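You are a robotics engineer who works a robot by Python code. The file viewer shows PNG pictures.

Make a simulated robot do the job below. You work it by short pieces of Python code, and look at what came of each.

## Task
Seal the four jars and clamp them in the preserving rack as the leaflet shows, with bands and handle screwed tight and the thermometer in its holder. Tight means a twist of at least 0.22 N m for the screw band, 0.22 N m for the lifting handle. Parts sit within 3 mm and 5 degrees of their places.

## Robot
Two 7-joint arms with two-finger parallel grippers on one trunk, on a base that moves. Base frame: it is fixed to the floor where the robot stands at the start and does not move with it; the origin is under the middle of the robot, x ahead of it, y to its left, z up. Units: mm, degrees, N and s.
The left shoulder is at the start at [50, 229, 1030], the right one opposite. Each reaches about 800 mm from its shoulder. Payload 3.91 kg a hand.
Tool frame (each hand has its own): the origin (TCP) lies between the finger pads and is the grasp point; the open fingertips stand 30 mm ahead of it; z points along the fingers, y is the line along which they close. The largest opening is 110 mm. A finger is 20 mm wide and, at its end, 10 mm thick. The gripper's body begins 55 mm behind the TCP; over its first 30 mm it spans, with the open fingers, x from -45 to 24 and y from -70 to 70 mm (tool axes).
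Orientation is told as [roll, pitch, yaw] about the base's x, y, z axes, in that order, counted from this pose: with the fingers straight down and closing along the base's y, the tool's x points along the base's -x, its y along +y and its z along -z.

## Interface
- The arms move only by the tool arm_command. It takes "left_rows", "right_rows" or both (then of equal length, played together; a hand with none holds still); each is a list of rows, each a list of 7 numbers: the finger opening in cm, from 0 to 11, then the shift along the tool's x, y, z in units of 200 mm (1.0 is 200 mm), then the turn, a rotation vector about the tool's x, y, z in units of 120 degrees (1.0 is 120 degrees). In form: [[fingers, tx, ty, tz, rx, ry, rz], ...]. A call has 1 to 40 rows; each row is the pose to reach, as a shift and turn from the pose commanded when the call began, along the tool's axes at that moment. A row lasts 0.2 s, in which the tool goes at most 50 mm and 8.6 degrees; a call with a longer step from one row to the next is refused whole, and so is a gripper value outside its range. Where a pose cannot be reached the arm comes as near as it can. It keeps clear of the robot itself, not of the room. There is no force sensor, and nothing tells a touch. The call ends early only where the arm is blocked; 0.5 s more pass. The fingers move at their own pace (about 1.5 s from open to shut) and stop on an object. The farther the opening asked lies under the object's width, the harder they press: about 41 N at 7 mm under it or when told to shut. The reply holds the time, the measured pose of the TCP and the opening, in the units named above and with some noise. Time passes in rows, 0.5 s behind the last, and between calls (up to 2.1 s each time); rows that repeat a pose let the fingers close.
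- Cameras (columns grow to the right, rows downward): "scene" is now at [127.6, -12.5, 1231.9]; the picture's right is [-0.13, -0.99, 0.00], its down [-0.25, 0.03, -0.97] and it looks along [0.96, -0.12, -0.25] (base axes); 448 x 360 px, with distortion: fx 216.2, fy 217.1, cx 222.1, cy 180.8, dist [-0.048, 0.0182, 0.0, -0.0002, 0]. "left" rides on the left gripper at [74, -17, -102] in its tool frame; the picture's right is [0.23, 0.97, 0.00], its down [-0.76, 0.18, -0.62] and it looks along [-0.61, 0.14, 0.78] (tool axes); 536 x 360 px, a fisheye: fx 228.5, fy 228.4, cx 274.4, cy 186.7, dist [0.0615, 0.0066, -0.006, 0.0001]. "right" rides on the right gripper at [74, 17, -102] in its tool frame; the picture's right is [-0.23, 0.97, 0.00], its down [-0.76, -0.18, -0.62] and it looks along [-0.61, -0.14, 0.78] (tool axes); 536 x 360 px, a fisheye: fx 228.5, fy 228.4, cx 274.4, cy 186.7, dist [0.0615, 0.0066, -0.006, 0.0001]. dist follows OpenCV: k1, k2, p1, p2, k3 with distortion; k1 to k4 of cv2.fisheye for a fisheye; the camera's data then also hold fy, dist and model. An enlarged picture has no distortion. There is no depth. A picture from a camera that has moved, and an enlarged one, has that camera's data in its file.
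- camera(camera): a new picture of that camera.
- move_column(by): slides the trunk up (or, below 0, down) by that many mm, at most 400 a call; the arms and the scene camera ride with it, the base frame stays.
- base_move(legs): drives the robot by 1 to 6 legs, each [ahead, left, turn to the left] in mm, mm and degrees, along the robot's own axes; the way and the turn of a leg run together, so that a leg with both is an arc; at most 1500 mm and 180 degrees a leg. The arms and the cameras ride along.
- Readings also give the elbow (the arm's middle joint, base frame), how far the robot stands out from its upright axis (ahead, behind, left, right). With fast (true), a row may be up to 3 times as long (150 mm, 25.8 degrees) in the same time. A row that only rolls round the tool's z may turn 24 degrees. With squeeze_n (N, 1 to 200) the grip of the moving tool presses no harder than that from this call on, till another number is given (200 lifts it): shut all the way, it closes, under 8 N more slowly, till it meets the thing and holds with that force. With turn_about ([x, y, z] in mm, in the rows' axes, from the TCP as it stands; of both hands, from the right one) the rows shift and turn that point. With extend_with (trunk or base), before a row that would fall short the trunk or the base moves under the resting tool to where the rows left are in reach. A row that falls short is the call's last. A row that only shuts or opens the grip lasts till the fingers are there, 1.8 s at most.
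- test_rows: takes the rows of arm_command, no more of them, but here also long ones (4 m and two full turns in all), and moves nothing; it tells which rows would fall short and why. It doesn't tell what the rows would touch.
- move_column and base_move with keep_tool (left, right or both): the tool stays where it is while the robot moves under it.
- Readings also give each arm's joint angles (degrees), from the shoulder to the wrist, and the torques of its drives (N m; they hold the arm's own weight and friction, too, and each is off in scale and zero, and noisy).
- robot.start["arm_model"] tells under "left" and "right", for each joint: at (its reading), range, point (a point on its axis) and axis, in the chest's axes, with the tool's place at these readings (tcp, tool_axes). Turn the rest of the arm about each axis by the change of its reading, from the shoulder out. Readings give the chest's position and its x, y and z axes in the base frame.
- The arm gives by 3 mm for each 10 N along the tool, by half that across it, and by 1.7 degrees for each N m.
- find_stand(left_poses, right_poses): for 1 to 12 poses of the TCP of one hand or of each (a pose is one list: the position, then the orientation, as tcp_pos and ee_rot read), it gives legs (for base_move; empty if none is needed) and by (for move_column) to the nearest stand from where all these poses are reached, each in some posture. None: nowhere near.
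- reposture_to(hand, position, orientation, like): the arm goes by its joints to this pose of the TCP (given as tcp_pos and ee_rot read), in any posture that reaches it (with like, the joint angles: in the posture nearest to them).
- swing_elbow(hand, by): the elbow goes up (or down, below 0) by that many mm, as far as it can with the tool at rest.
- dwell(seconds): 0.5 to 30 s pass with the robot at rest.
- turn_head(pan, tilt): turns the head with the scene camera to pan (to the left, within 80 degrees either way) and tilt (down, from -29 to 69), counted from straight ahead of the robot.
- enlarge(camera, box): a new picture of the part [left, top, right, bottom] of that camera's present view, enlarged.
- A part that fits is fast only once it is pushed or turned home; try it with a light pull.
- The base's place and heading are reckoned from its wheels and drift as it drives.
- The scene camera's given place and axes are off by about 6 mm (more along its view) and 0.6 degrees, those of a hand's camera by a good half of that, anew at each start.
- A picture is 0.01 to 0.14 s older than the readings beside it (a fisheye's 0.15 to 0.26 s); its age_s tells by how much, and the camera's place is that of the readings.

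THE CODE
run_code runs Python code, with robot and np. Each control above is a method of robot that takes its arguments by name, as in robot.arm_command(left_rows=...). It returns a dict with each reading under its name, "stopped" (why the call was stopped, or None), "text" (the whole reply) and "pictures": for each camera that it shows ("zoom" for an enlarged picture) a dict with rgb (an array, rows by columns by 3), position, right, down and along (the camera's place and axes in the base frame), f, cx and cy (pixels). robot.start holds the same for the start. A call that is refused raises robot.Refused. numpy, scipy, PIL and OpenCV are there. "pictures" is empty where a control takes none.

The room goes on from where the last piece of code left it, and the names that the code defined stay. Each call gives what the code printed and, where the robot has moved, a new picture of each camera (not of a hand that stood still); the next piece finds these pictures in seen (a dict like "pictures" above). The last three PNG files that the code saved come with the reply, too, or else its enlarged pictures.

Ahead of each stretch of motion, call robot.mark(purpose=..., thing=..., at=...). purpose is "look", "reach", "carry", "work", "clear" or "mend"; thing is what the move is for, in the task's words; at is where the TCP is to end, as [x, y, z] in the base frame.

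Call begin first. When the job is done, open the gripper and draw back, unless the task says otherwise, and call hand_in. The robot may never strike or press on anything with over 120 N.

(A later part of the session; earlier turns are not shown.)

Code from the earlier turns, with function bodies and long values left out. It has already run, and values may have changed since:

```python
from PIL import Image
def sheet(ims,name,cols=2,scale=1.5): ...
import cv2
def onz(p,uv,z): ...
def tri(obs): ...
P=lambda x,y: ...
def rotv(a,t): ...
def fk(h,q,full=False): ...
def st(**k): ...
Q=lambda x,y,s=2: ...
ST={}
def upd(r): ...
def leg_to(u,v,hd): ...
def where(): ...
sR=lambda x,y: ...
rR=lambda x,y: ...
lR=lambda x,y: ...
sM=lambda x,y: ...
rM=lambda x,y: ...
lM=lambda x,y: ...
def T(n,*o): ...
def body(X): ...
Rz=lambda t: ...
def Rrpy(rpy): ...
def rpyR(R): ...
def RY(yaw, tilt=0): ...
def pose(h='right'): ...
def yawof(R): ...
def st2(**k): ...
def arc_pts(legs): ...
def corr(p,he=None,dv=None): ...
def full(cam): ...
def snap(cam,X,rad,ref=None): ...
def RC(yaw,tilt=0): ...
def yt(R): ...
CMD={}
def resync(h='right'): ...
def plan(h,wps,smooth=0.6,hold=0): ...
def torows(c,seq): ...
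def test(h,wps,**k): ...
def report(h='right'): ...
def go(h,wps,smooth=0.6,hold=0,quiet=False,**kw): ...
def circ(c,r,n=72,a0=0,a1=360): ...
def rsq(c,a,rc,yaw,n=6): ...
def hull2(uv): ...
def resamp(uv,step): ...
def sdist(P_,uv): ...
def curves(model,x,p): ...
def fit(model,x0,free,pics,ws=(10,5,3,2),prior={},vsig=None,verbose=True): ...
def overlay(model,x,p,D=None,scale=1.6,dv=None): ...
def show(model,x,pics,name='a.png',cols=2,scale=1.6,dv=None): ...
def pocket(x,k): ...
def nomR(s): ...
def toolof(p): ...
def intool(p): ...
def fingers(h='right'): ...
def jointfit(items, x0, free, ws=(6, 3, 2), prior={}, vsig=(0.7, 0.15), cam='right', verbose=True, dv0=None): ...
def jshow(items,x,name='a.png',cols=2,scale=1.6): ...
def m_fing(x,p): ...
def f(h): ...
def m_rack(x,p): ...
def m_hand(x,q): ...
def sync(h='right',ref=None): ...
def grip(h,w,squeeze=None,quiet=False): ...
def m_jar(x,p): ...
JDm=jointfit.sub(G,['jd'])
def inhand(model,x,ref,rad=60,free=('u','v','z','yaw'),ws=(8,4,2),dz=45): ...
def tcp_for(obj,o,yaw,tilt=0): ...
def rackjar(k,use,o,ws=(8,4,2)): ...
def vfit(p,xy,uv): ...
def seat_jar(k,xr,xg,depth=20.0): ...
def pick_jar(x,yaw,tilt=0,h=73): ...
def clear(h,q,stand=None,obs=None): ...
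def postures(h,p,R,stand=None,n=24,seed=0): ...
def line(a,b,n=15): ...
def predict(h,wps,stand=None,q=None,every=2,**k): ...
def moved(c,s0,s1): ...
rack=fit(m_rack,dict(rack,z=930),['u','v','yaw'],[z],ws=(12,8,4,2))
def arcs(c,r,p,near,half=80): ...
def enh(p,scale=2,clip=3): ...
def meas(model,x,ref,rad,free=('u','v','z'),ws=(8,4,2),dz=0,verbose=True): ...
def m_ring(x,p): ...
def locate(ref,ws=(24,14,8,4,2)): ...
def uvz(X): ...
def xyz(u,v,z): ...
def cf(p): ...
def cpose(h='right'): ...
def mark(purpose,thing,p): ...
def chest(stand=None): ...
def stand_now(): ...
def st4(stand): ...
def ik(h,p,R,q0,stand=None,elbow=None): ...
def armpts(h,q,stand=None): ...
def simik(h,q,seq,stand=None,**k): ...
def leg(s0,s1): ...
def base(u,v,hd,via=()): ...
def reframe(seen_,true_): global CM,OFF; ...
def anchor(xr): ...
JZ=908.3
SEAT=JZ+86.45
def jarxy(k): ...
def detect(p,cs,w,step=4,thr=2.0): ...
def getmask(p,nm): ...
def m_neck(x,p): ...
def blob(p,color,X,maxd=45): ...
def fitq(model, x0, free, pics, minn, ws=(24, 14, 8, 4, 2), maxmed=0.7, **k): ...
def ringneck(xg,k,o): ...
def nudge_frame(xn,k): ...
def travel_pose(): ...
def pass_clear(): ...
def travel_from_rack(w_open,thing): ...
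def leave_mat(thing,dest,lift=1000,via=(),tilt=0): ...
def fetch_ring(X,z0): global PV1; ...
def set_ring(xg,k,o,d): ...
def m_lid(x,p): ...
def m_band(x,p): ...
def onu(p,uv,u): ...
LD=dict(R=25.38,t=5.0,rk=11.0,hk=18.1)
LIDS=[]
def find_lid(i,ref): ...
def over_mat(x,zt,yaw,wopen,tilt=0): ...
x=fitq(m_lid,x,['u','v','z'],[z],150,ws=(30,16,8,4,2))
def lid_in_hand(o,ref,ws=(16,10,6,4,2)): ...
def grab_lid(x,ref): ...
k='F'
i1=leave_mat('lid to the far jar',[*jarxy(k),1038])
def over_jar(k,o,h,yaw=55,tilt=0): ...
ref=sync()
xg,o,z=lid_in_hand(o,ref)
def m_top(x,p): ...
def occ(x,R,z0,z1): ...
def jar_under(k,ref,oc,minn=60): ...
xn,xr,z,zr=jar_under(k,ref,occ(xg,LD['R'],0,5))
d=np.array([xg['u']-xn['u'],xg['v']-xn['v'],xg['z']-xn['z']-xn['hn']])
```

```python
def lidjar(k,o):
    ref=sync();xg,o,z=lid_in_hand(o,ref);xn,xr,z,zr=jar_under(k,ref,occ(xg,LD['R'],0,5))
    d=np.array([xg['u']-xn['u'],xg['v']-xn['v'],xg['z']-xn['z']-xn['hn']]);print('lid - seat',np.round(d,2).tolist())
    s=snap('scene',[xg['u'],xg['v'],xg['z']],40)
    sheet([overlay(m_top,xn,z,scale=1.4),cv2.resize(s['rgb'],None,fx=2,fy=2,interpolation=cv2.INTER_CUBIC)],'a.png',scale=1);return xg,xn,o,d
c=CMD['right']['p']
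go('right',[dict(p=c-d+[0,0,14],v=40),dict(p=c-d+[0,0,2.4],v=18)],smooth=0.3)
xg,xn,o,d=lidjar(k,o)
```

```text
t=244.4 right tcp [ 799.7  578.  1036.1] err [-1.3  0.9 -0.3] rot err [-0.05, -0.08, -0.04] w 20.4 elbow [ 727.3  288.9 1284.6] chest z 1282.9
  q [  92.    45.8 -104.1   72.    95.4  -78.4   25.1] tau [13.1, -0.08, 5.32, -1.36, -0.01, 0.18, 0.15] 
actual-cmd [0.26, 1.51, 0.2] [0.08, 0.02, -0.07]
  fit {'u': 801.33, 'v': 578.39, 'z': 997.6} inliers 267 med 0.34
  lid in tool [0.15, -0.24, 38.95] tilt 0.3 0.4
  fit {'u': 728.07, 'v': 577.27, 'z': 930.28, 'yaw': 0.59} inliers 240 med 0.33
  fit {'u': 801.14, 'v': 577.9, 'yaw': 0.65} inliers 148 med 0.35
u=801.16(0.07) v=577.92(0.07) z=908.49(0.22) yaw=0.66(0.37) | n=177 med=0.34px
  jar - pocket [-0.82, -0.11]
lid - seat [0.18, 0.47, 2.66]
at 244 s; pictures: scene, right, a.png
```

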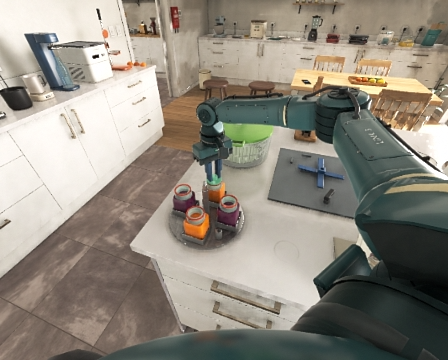

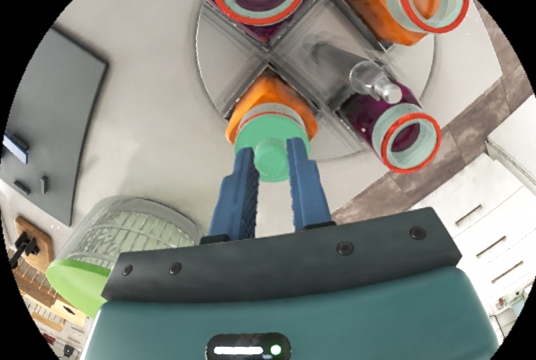

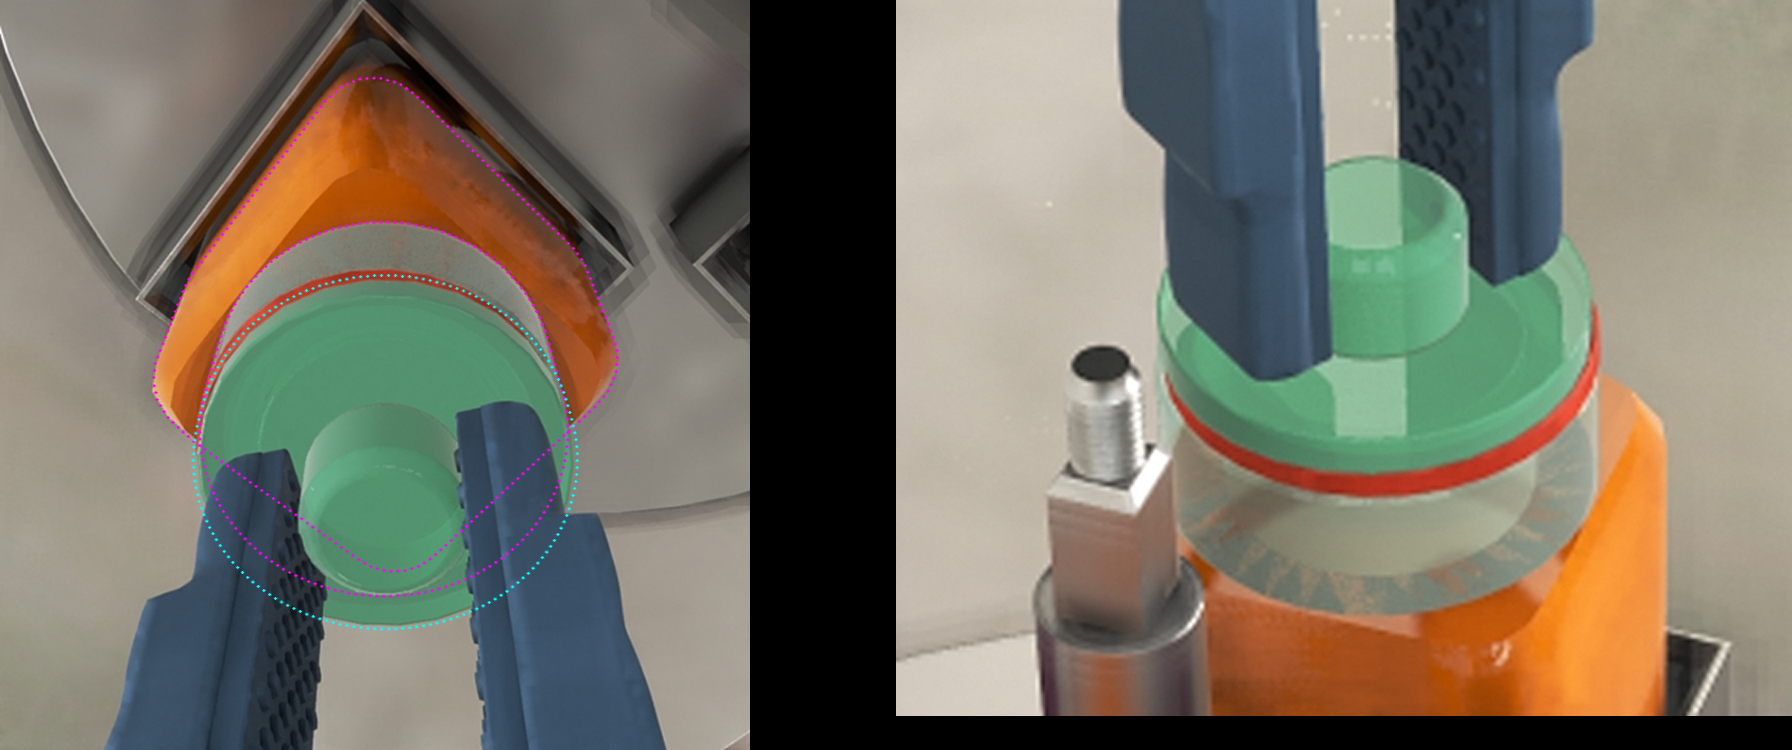

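```python
mark('work','lid on the far jar',CMD['right']['p']-[0,0,1])
go('right',[dict(p=CMD['right']['p']+[0,0,-4],v=15)],smooth=0.2)
xg,xn,o,d=lidjar(k,o)
```

```text
t=245.2 right tcp [ 799.6  578.  1036. ] err [-1.6 -0.6  3.4] rot err [0.07, -0.17, -0.07] w 20.4 elbow [ 727.3  288.9 1284.6] chest z 1283.3
  q [  91.8   45.7 -104.    71.8   95.2  -78.3   25. ] tau [8.43, 0.59, 3.06, -0.85, 0.13, 0.22, 0.16] 
actual-cmd [-1.11, 0.06, 4.08] [0.09, -0.1, -0.04]
  fit {'u': 800.29, 'v': 578.46, 'z': 997.75} inliers 269 med 0.34
  lid in tool [0.2, -0.22, 38.88] tilt 0.3 0.2
  fit {'u': 726.47, 'v': 577.48, 'z': 929.19, 'yaw': 0.11} inliers 226 med 0.59
  fit {'u': 800.45, 'v': 578.12, 'yaw': 0.84} inliers 143 med 0.45
u=800.42(0.07) v=578.09(0.07) z=907.63(0.22) yaw=0.89(0.35) | n=182 med=0.39px
  jar - pocket [0.03, 0.47]
lid - seat [-0.14, 0.36, 3.67]
at 245 s; pictures: scene, a.png
```

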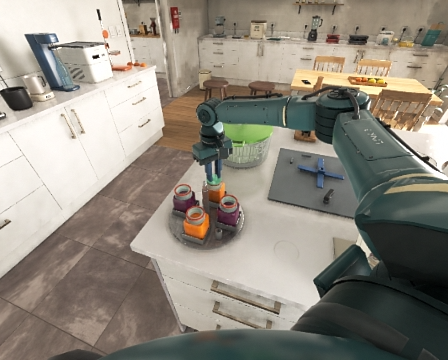

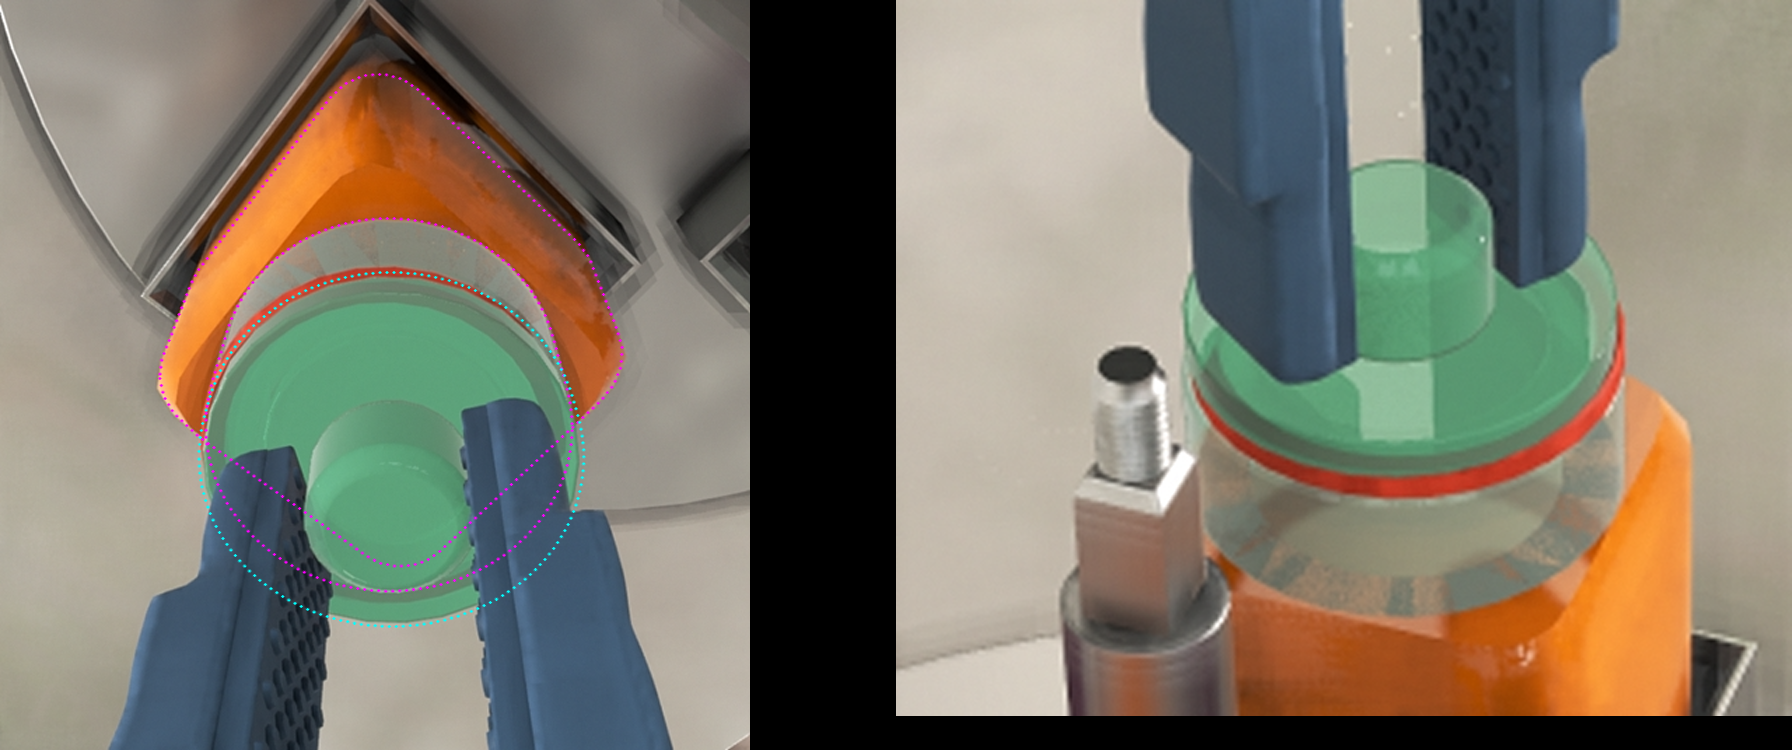

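```python
import inspect
c=CMD['right']['p'].copy()
mark('clear','lid on the far jar',c+[0,0,30])
go('right',[dict(p=c+[0,0,3.5],v=20),dict(w=38,T=0.6),dict(p=c+[0,0,32],v=70)],smooth=0.3)
ref=sync()
def lid_placed(k,ref):
    C=jarxy(k);z=snap('right',[*C,SEAT+3],45,ref)
    xg=fitq(m_lid,dict(LD,u=C[0],v=C[1],z=SEAT+3.5),['u','v','z'],[z],100,ws=(16,10,6,4,2))
    xn,xr,z2,zr=jar_under(k,ref,occ(xg,LD['R'],0,5))
    d=np.array([xg['u']-xn['u'],xg['v']-xn['v'],xg['z']-xn['z']-xn['hn']]);print('lid - seat',np.round(d,2).tolist())
    s=snap('scene',[xg['u'],xg['v'],xg['z']],40)
    sheet([overlay(m_lid,xg,z,scale=1.4),cv2.resize(s['rgb'],None,fx=2,fy=2,interpolation=cv2.INTER_CUBIC)],'a.png',scale=1);return d
lid_placed('F',ref)
```

```text
t=247.1 right tcp [ 799.4  577.  1065.7] err [-0.7 -1.7 -2.9] rot err [-0.04, -0.1, -0.03] w 37.6 elbow [ 731.8  284.9 1293.1] chest z 1282.8
  q [  94.3   46.7 -102.6   73.4   95.5  -81.8   25.7] tau [13.34, -0.45, 5.4, -1.76, 0.1, -0.03, 0.05] 
actual-cmd [-0.19, -2.33, -3.69] [-0.01, -0.02, -0.0]
  fit {'u': 800.11, 'v': 578.72, 'z': 999.8} inliers 311 med 0.28
  fit {'u': 726.32, 'v': 576.96, 'z': 929.35, 'yaw': 0.34} inliers 217 med 0.32
  fit {'u': 800.76, 'v': 578.67, 'yaw': -0.9} inliers 105 med 0.54
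u=800.76(0.09) v=578.67(0.08) z=907.71(0.24) yaw=-1.03(0.46) | n=138 med=0.49px
  jar - pocket [0.52, 1.27]
lid - seat [-0.64, 0.05, 5.65]
at 247 s; pictures: scene, right, a.png
```

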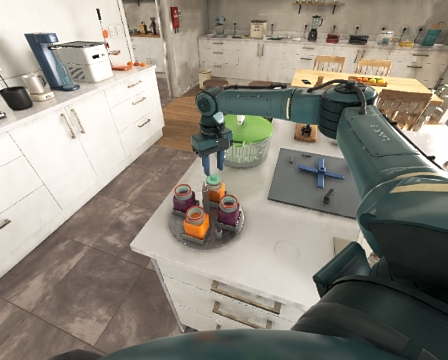

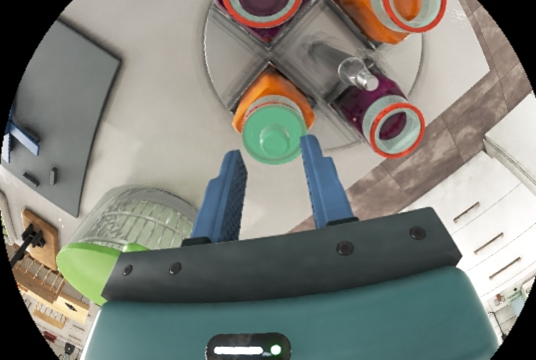

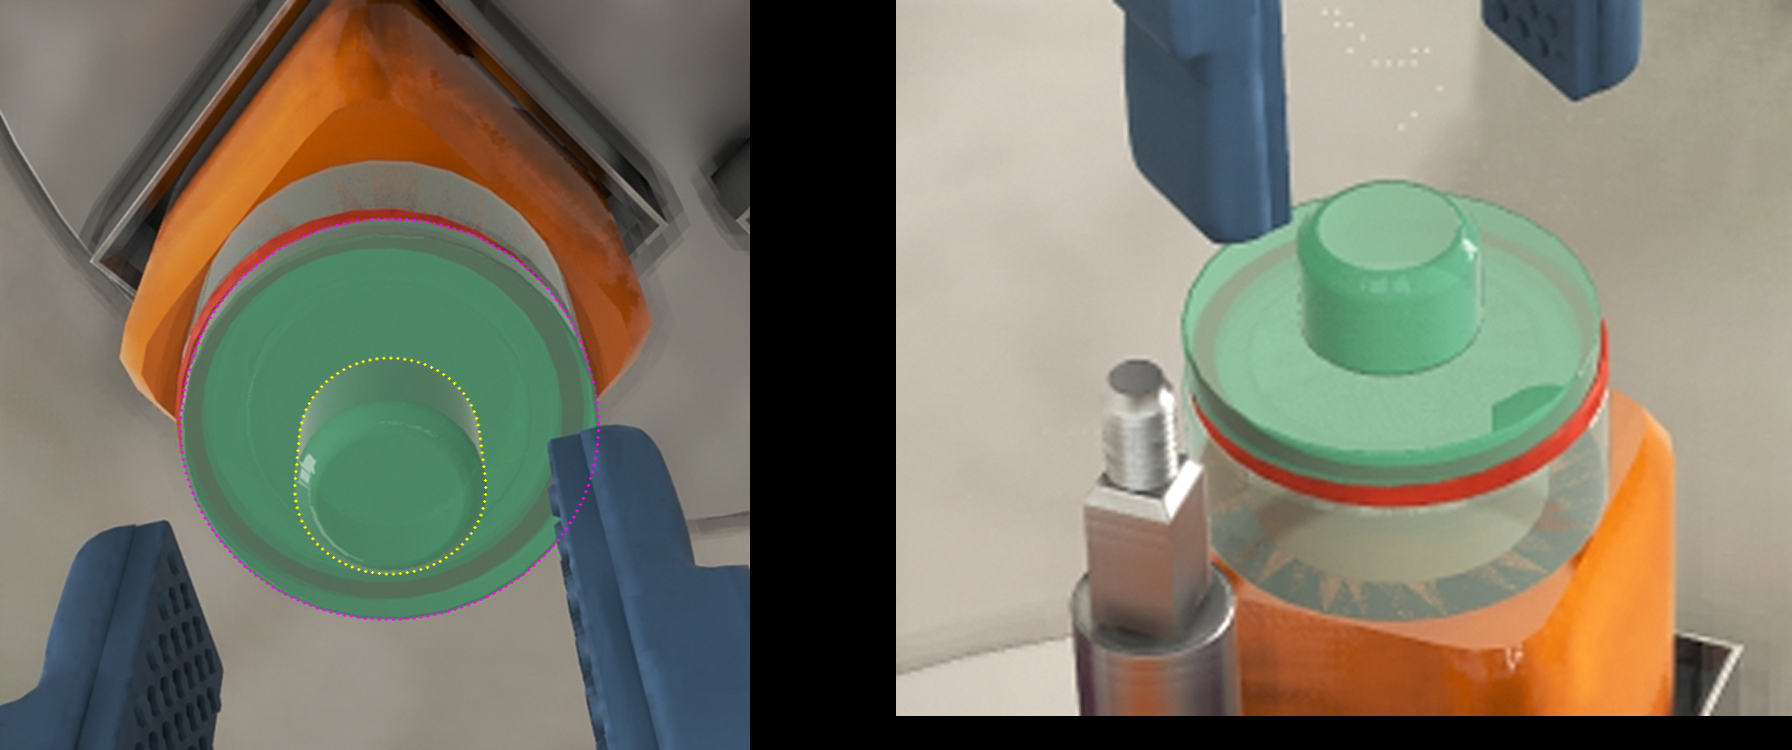

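```python
travel_from_rack(38,'lid on the far jar')
mark('reach','second lid',[*LIDS[2],950])
base(210,-500,57)
ref=sync();x=find_lid(2,ref)
over_mat(x,975,55,38)
ref=sync();z=snap('right',[x['u'],x['v'],918],40,ref)
x=fitq(m_lid,x,['u','v','z'],[z],150,ws=(30,16,8,4,2));show(m_lid,x,[z],cols=1)
```

```text
rows 10 min clearance [103 300] at row [0 6] max err 0.0 end q [103.9  50.4 -99.8 113.7  98.5 -87.4  62.4] end clear [123 306]
clearance on the walk [57 61]
stand [ 226.8 -488.3   58.1] 
actual-cmd [-1.3, 0.83, 1.18] [0.01, 0.03, 0.26]
blob (np.float64(6.289532634839888), array([ 969.1, -532.4,  915. ]), 31.703813552856445)
  fit {'u': 968.73, 'v': -532.05} inliers 169 med 0.22
reach 522 drift [-1.0, 6.6]
rows 19 min clearance [ 68 210] at row [2 0] max err 0.0 end q [  91.9   83.7 -117.    65.1  101.4  -67.4  -17.8] end clear [305 278]
every row is in reach
t=258.2 right tcp [ 969.3 -534.3  975.2] err [ 0.5 -2.3  0.2] rot err [-0.08, 0.06, -0.01] w 37.6 elbow [ 733.7 -686.4 1277.1] chest z 1285.3
  q [  84.2   84.1 -108.4   65.   100.1  -68.1  -17.9] tau [5.51, 1.63, 4.88, -1.77, 0.03, 0.05, 0.15] 
actual-cmd [0.72, -1.3, -0.74] [-0.01, -0.07, 0.01]
  fit {'u': 966.4, 'v': -529.6, 'z': 908.51} inliers 304 med 0.32
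at 258 s; pictures: scene, right, left, c.png, a.png
```

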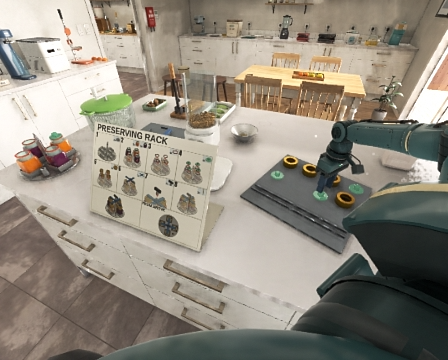

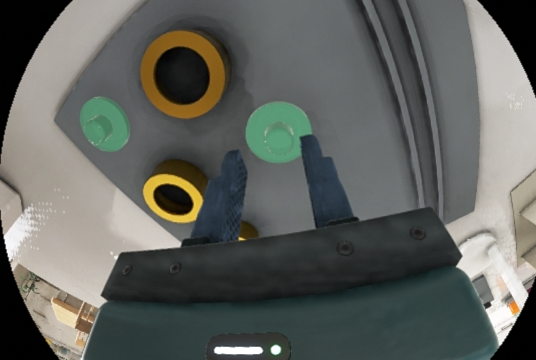

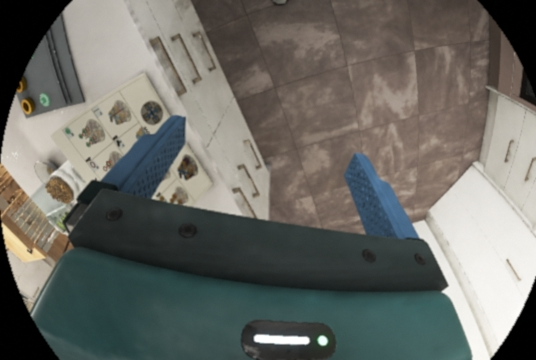

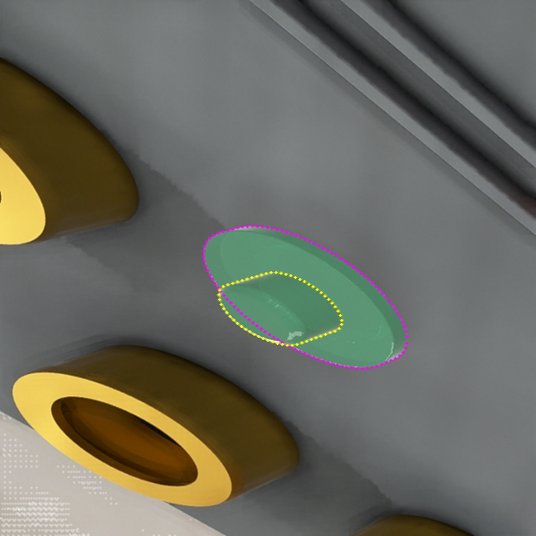

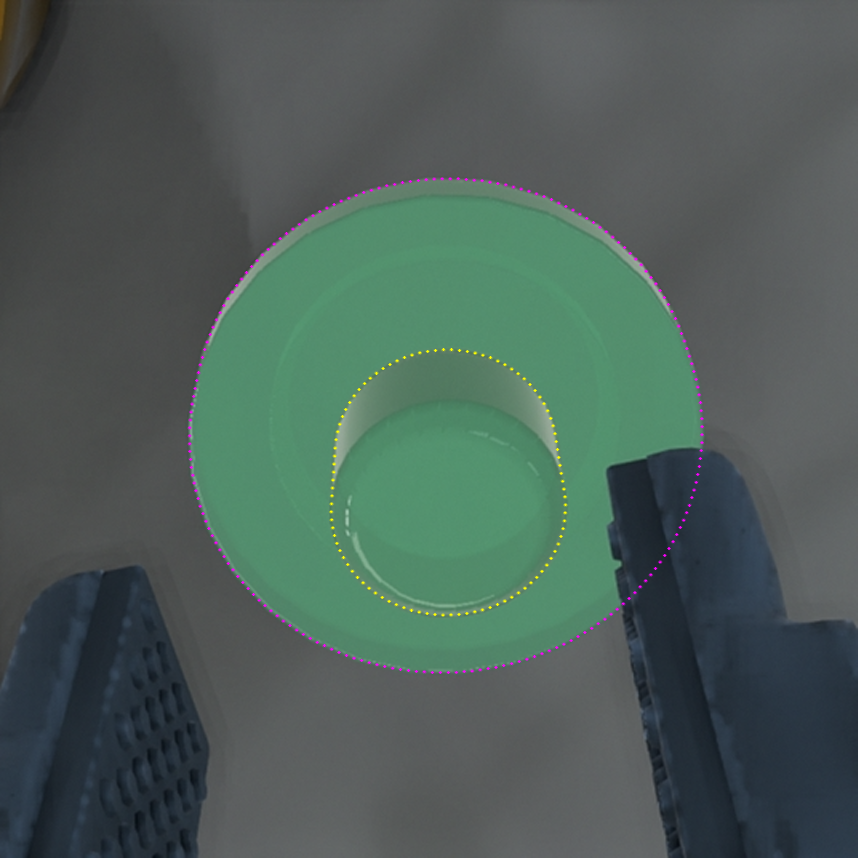

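```python
os_=[]
for i in range(3):
    ref=full('right');z=snap('right',[x['u'],x['v'],915],40,ref)
    xx=fitq(m_lid,x,['u','v','z'],[z],150,ws=(12,8,4,2));p,R=toolof(ref);os_.append(R.T@(np.array([xx['u'],xx['v'],xx['z']])-p));print(p,os_[-1])
xk=fit(m_lid,dict(xx),['u','v','z','hk','rk','t'],[z],ws=(3,2))
```

```text
fit {'u': 966.43, 'v': -529.6, 'z': 908.44} inliers 307 med 0.3
[ 969.5 -533.3  974.3] [-1.3  4.7 65.8]
  fit {'u': 966.43, 'v': -529.6, 'z': 908.44} inliers 308 med 0.31
[ 969.5 -533.3  974.3] [-1.3  4.7 65.8]
  fit {'u': 966.44, 'v': -529.6, 'z': 908.43} inliers 306 med 0.29
[ 969.5 -533.3  974.3] [-1.3  4.7 65.8]
u=966.35(0.11) v=-529.68(0.11) z=908.93(0.54) hk=17.90(0.30) rk=10.99(0.06) t=4.63(0.34) | n=330 med=0.29px
at 258 s; pictures: 591_zoom.png, 593_zoom.png, 595_zoom.png
```

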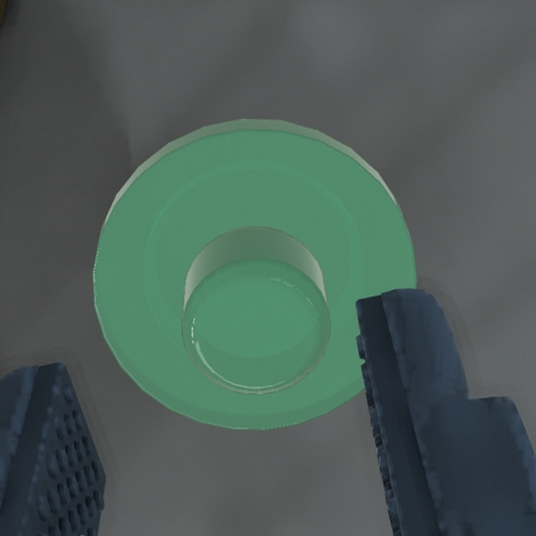

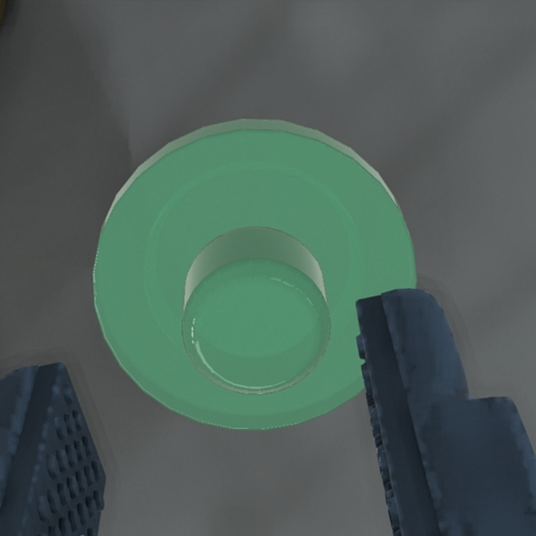

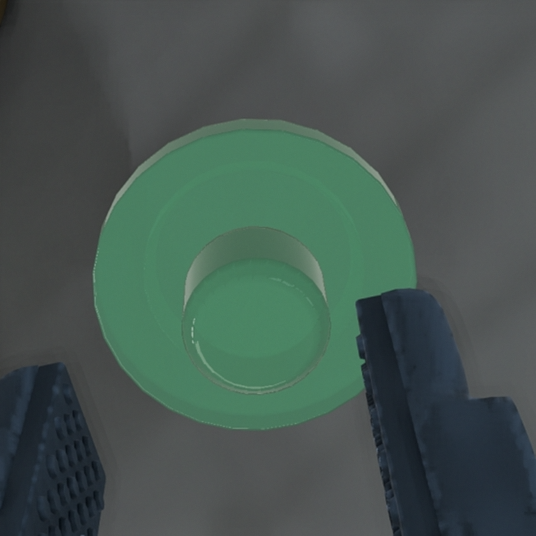

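```python
x=xx
mark('reach','second lid',[x['u'],x['v'],x['z']+38.6])
xg,o=grab_lid(x,ref)
```

```text
t=261.2 right tcp [ 965.2 -529.9  949.7] err [-1.2 -0.3  2.7] rot err [-0.11, 0.08, -0.02] w 20.7 elbow [ 738.9 -673.1 1270.3] chest z 1284.1
  q [  80.2   81.7 -109.4   63.2  102.8  -63.7  -18.1] tau [4.94, 2.07, 3.9, -2.28, -0.03, 0.45, 0.17] 
actual-cmd [0.46, 0.55, 2.55] [-0.07, 0.0, -0.12]
  fit {'u': 966.44, 'v': -530.13, 'z': 912.15} inliers 261 med 0.35
  lid in tool [1.1, -0.27, 37.42] tilt -0.2 0.2
at 261 s; pictures: scene, right, a.png
```

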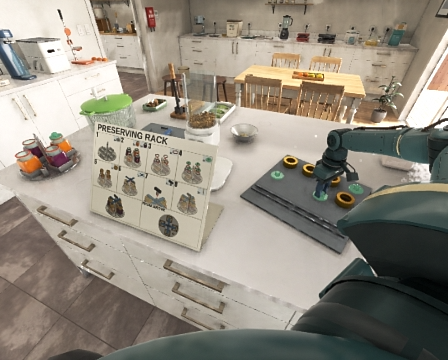

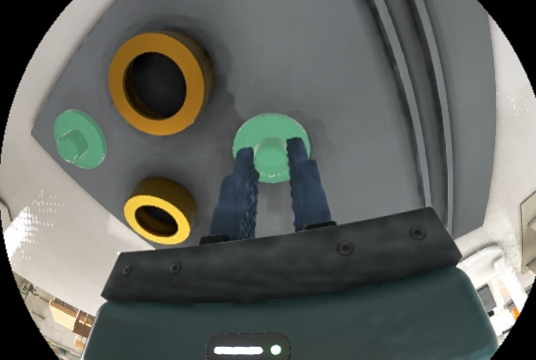

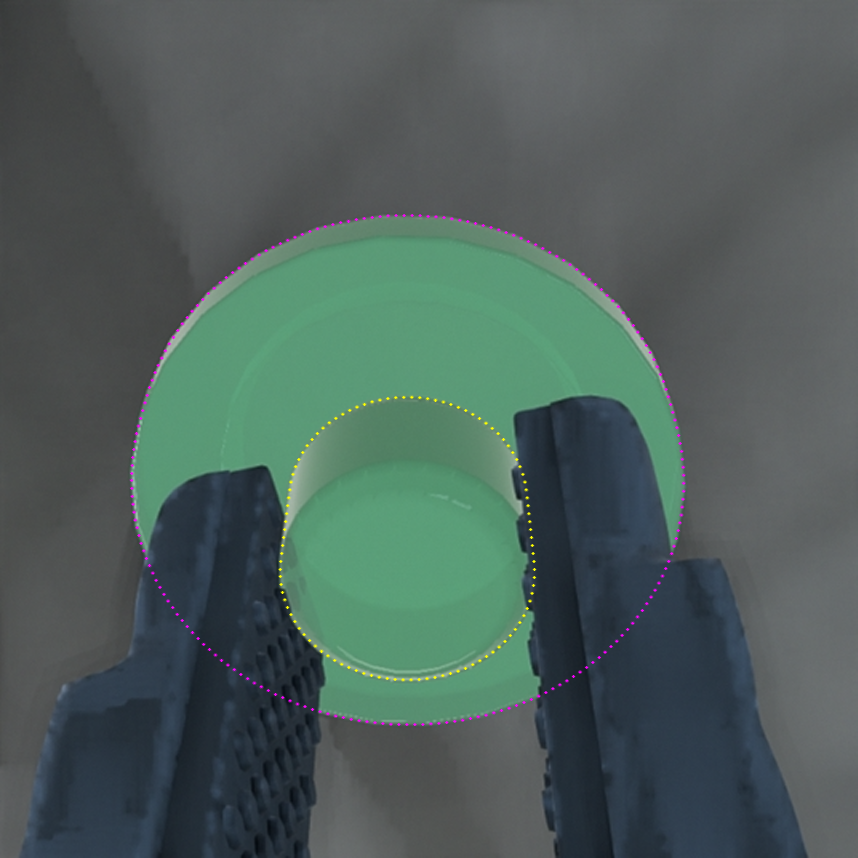

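```python
im=leave_mat('second lid',[*jarxy('L'),SEAT+42])
over_jar('L',o,30)
xg,xn,o,d=lidjar('L',o)
```

```text
rows 20 min clearance [ 72 210] at row [17 19] max err 0.0 end q [ 96.6  50.8 -91.1 113.8  95.4 -92.   63. ] end clear [ 75 210]
clearance on the walk [56 58]
stand [216.9 318.6  54.6] 
actual-cmd [1.52, -0.8, -1.77] [0.01, -0.02, -0.08]
u=721.39(0.16) v=581.66(0.12) yaw=1.03(0.10) | n=238 med=0.40px
reframed by [6.81, -6.66, -0.48] stand [221.5 316.2  54.2]
rows 10 min clearance [101 301] at row [0 0] max err 0.0 end q [ 88.7  33.4 -94.2  71.4  90.5 -85.   37.2] end clear [133 391]
t=272.9 right tcp [ 725.1  650.3 1064.9] err [-2.5 -0.4  2.7] rot err [0.0, 0.0, -0.19] w 20.7 elbow [ 719.9  347.9 1275.1] chest z 1285.6
  q [ 88.1  33.6 -92.7  72.1  89.6 -85.9  37.8] tau [14.61, 0.87, 5.56, -0.78, 0.03, 0.09, 0.17] 
actual-cmd [-2.25, -0.06, 2.6] [0.06, -0.02, -0.14]
  fit {'u': 724.87, 'v': 649.75, 'z': 1027.58} inliers 230 med 0.39
  lid in tool [1.11, -0.18, 37.2] tilt -0.2 -0.2
  fit {'u': 725.61, 'v': 575.5, 'z': 929.77, 'yaw': 0.45} inliers 278 med 0.19
  fit {'u': 724.38, 'v': 650.57, 'yaw': 1.27} inliers 136 med 0.23
u=724.39(0.07) v=650.59(0.07) z=908.02(0.23) yaw=1.05(0.44) | n=173 med=0.28px
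  jar - pocket [-0.64, 1.17]
lid - seat [0.49, -0.83, 33.11]
at 273 s; pictures: scene, right, left, a.png
```

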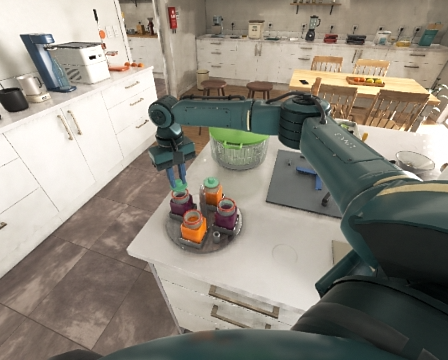

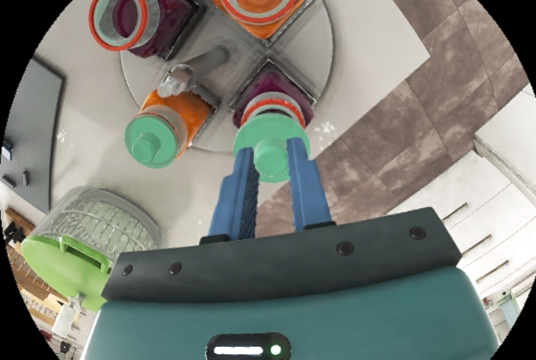

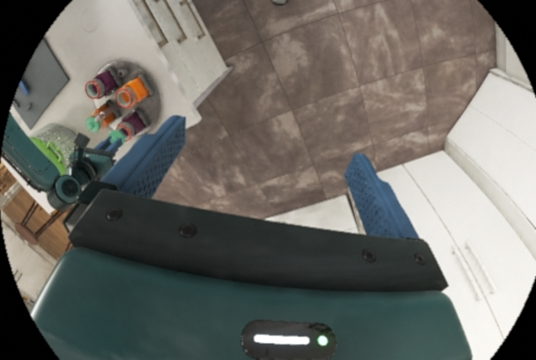

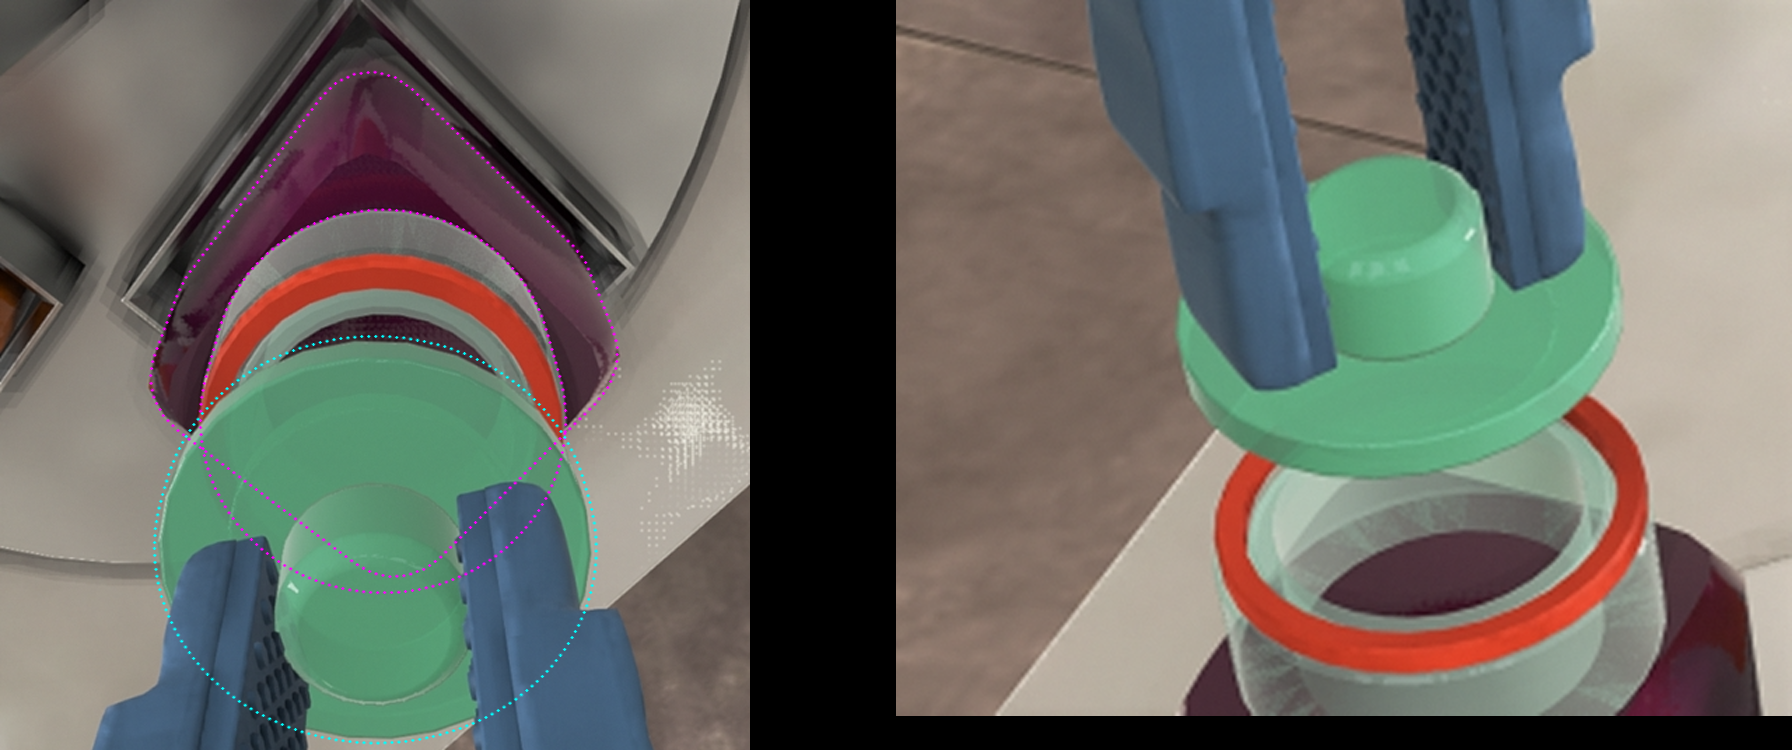

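```python
def set_lid(k,o,d,press=0.5):
    assert np.hypot(d[0],d[1])<6 and 20<d[2]<42
    c=CMD['right']['p'].copy()
    mark('carry','lid onto its jar',c-d+[0,0,3.3])
    go('right',[dict(p=c-d+[0,0,14],v=45),dict(p=c-d+[0,0,press],v=20)],smooth=0.3)
    return lidjar(k,o)
xg,xn,o,d=set_lid('L',o,d)
```

```text
t=274.7 right tcp [ 725.5  651.3 1035.3] err [ 0.6 -0.3  3.1] rot err [0.03, -0.02, -0.05] w 20.6 elbow [ 714.2  351.6 1266.3] chest z 1285.3
  q [ 86.   32.8 -94.8  70.7  89.1 -82.2  37.3] tau [11.49, 0.54, 3.79, -1.36, 0.15, -0.09, 0.1] 
actual-cmd [0.98, -0.2, 2.88] [0.07, -0.0, -0.03]
  fit {'u': 725.37, 'v': 650.36, 'z': 997.91} inliers 258 med 0.34
  lid in tool [1.16, -0.21, 37.13] tilt -0.1 0.0
  fit {'u': 726.95, 'v': 574.92, 'z': 930.55, 'yaw': 0.46} inliers 255 med 0.19
  fit {'u': 725.5, 'v': 649.86, 'yaw': 1.59} inliers 121 med 0.23
u=725.50(0.07) v=649.88(0.07) z=908.82(0.22) yaw=1.32(0.45) | n=154 med=0.22px
  jar - pocket [-0.85, 1.04]
lid - seat [-0.14, 0.49, 2.65]
at 275 s; pictures: scene, right, a.png
```

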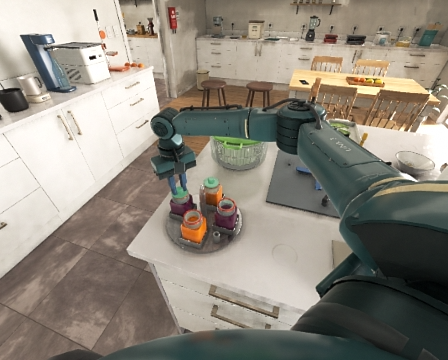

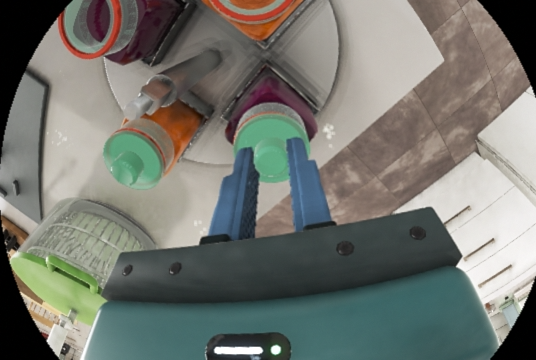

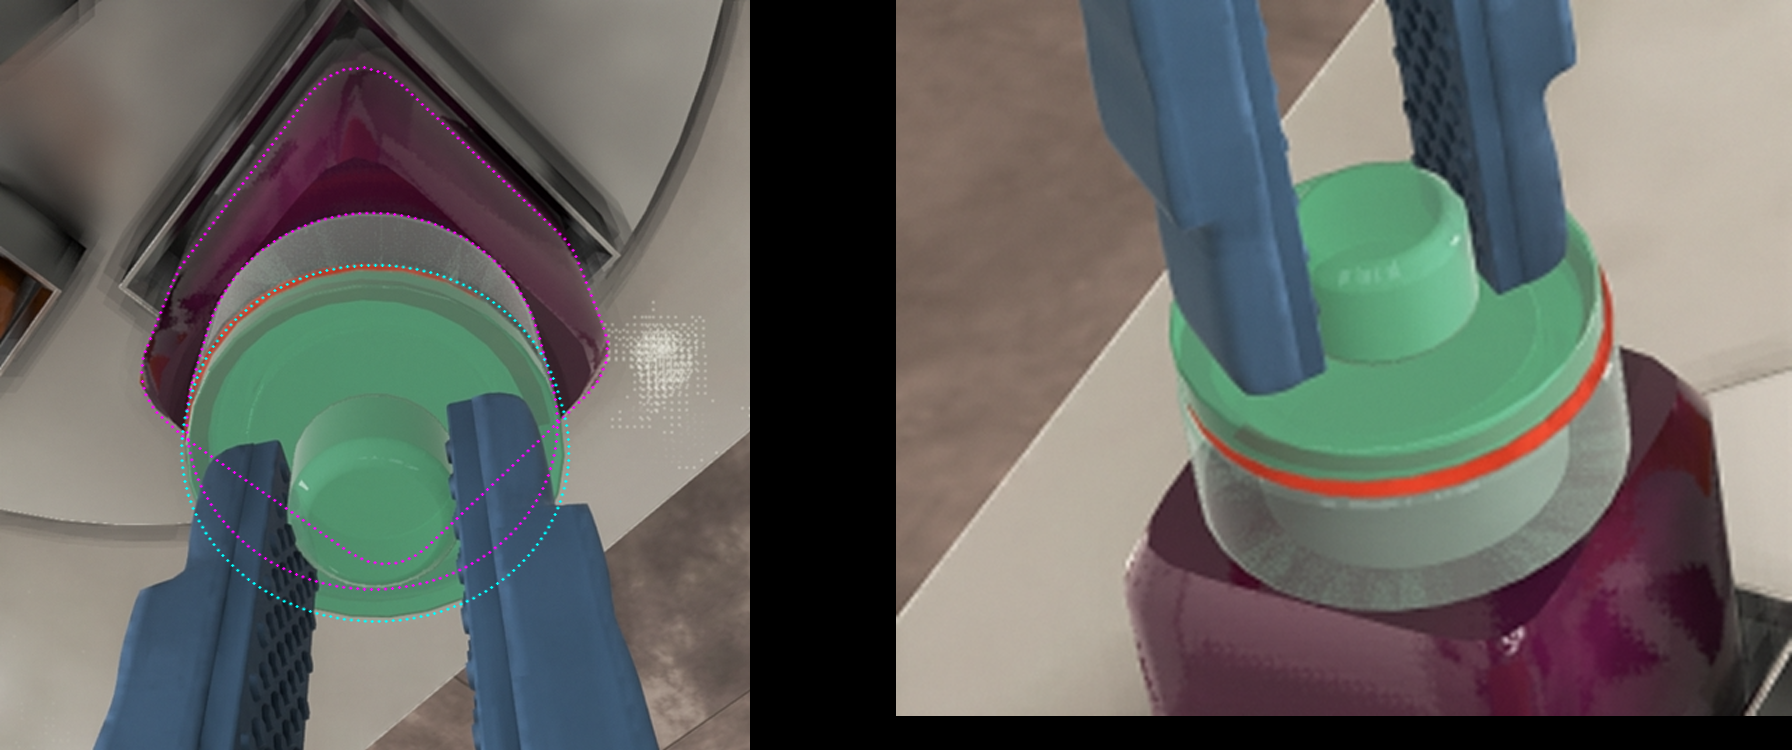

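```python
def release_and_travel(w_open,thing,ease=2.5,w_rel=38):
    c=CMD['right']['p'].copy();tp,yw=travel_pose()
    mark('clear',thing,tp)
    go('right',[dict(p=c+[0,0,ease],w=w_rel,T=0.6)],smooth=0.2,quiet=True)
    c=CMD['right']['p'].copy()
    w=[dict(p=c+[0,0,18],v=80),dict(p=[c[0],c[1],1104],v=130),dict(p=tp,yaw=yw,tilt=0,w=w_open)]
    predict('right',w);go('right',w,quiet=True)
    if pass_clear()<45:
        upd(robot.swing_elbow(hand='right',by=50));assert pass_clear()>45
def walk_clear(pts):
    s=np.array(stand_now());P=[s]+[np.array(p,float) for p in pts];out=[]
    for a,b in zip(P[:-1],P[1:]):
        out.append(np.array([clear('right',ST['right_joint angles'],[*(a+(b-a)*t+[20,0,0]),ST['chest position'][2]]) for t in np.linspace(0,1,12)]).min(0))
    print('walk clearance',np.array(out).tolist());return np.min(out)
release_and_travel(38,'lid on the left jar')
mark('reach','third lid',[*LIDS[0],950])
assert walk_clear([(212,-410,56),(255,-485,64)])>40
base(255,-485,64,via=[(212,-410,56)])
ref=sync();x=find_lid(0,ref)
```

```text
rows 10 min clearance [100 298] at row [9 9] max err 0.0 end q [ 96.2  50.8 -90.9 113.8  95.2 -92.   63.1] end clear [100 298]
clearance on the walk [56 58]
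walk clearance [[55, 56], [56, 178]]
stand [ 260.3 -493.8   64.7] 
actual-cmd [-0.47, 2.02, -2.33] [-0.24, -0.02, 0.3]
blob (np.float64(1.0475645308244468), array([1024.3, -369.8,  915. ]), 31.683349609375)
  fit {'u': 1023.58, 'v': -369.95} inliers 156 med 0.42
reach 563 drift [-0.7, -1.2]
at 284 s; pictures: scene, right, left, c.png
```

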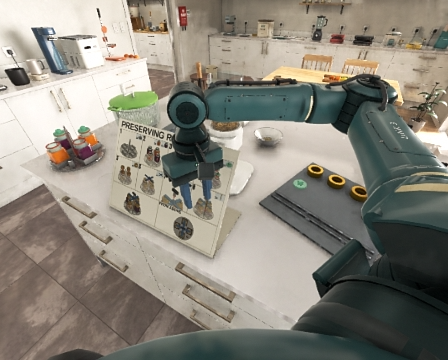

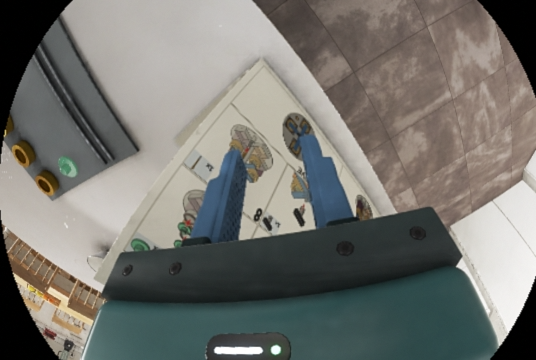

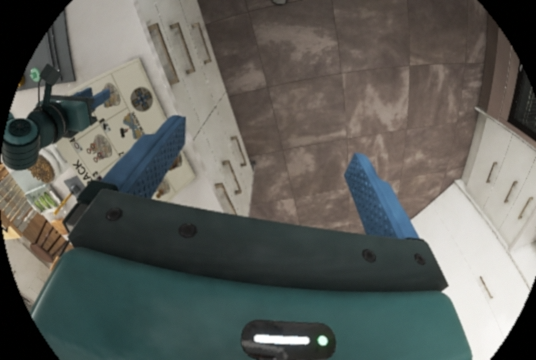

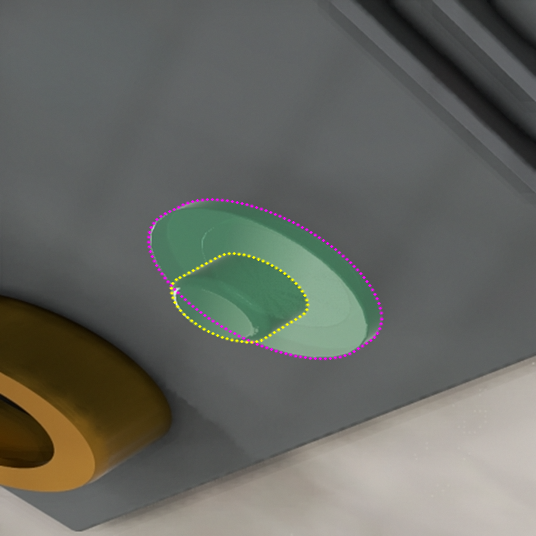

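```python
def over_mat(x,zt,yaw,wopen,tilt=0,zlow=940,o=(0,0,0)):
    c=CMD['right']['p'];T=tcp_for([x['u'],x['v'],zt],np.array(o),yaw,tilt)
    w=[dict(p=[c[0]+45,min(-375,c[1]-80),1125]),dict(p=[T[0]-60,min(T[1],-400),1050],yaw=yaw,tilt=tilt,w=wopen),dict(p=T+[0,0,30],v=150),dict(p=T,v=90)]
    oo=predict('right',w);assert min(min(clear('right',q)) for q,e in oo)>30
    n,txt=test('right',w+[dict(p=[T[0],T[1],zlow])]);print(txt);assert 'every row' in txt
    go('right',w)
over_mat(x,975,55,38)
ref=sync();z=snap('right',[x['u'],x['v'],918],40,ref)
x=fitq(m_lid,x,['u','v','z'],[z],150,ws=(30,16,8,4,2));show(m_lid,x,[z],cols=1)
```

```text
rows 20 min clearance [ 61 129] at row [ 2 17] max err 0.0 end q [  79.2   68.2 -100.9   47.   101.6  -72.   -12.8] end clear [223 129]
every row is in reach
t=288.8 right tcp [1022.4 -371.3  975.9] err [-1.2 -1.4  0.9] rot err [0.16, -0.11, 0.11] w 37.6 elbow [ 799.2 -550.  1251.8] chest z 1285.8
  q [ 76.7  68.9 -97.2  47.5  99.8 -72.2 -13. ] tau [9.05, 3.66, 3.83, -2.15, 0.04, 0.03, 0.18] 
actual-cmd [0.09, -1.67, 1.14] [0.01, -0.23, 0.25]
  fit {'u': 1019.35, 'v': -367.86, 'z': 913.73} inliers 331 med 0.3
at 289 s; pictures: scene, right, a.png
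```

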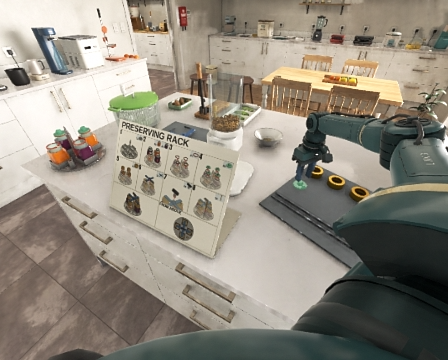

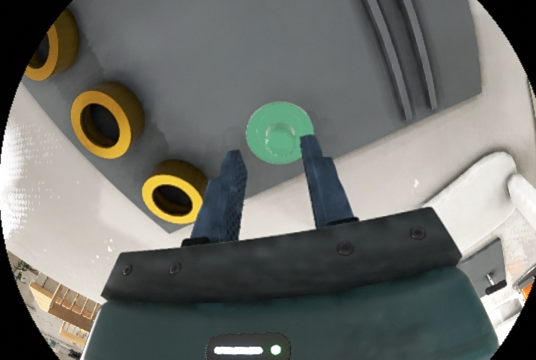

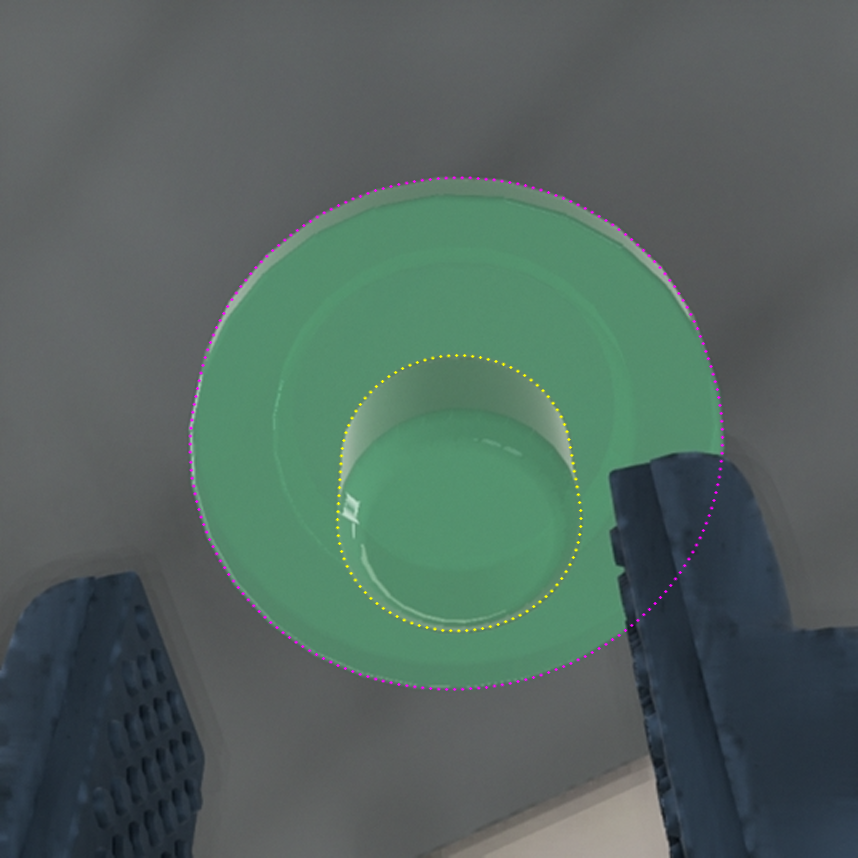

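```python
xg,o=grab_lid(x,ref)
```

```text
t=291.3 right tcp [1018.1 -368.4  954.1] err [-1.1 -0.6  1.8] rot err [-0.53, 0.37, -0.04] w 20.5 elbow [ 798.7 -542.2 1242.9] chest z 1285.8
  q [ 73.4  66.8 -96.8  45.6 101.1 -70.1 -13.3] tau [8.57, 4.07, 3.74, -2.2, 0.12, 0.03, 0.14] 
actual-cmd [0.59, -0.66, -0.32] [-0.39, 0.33, -0.06]
  fit {'u': 1019.97, 'v': -368.83, 'z': 910.6} inliers 261 med 0.35
  lid in tool [-0.12, -0.36, 41.41] tilt -0.1 0.3
at 291 s; pictures: scene, right, a.png
```

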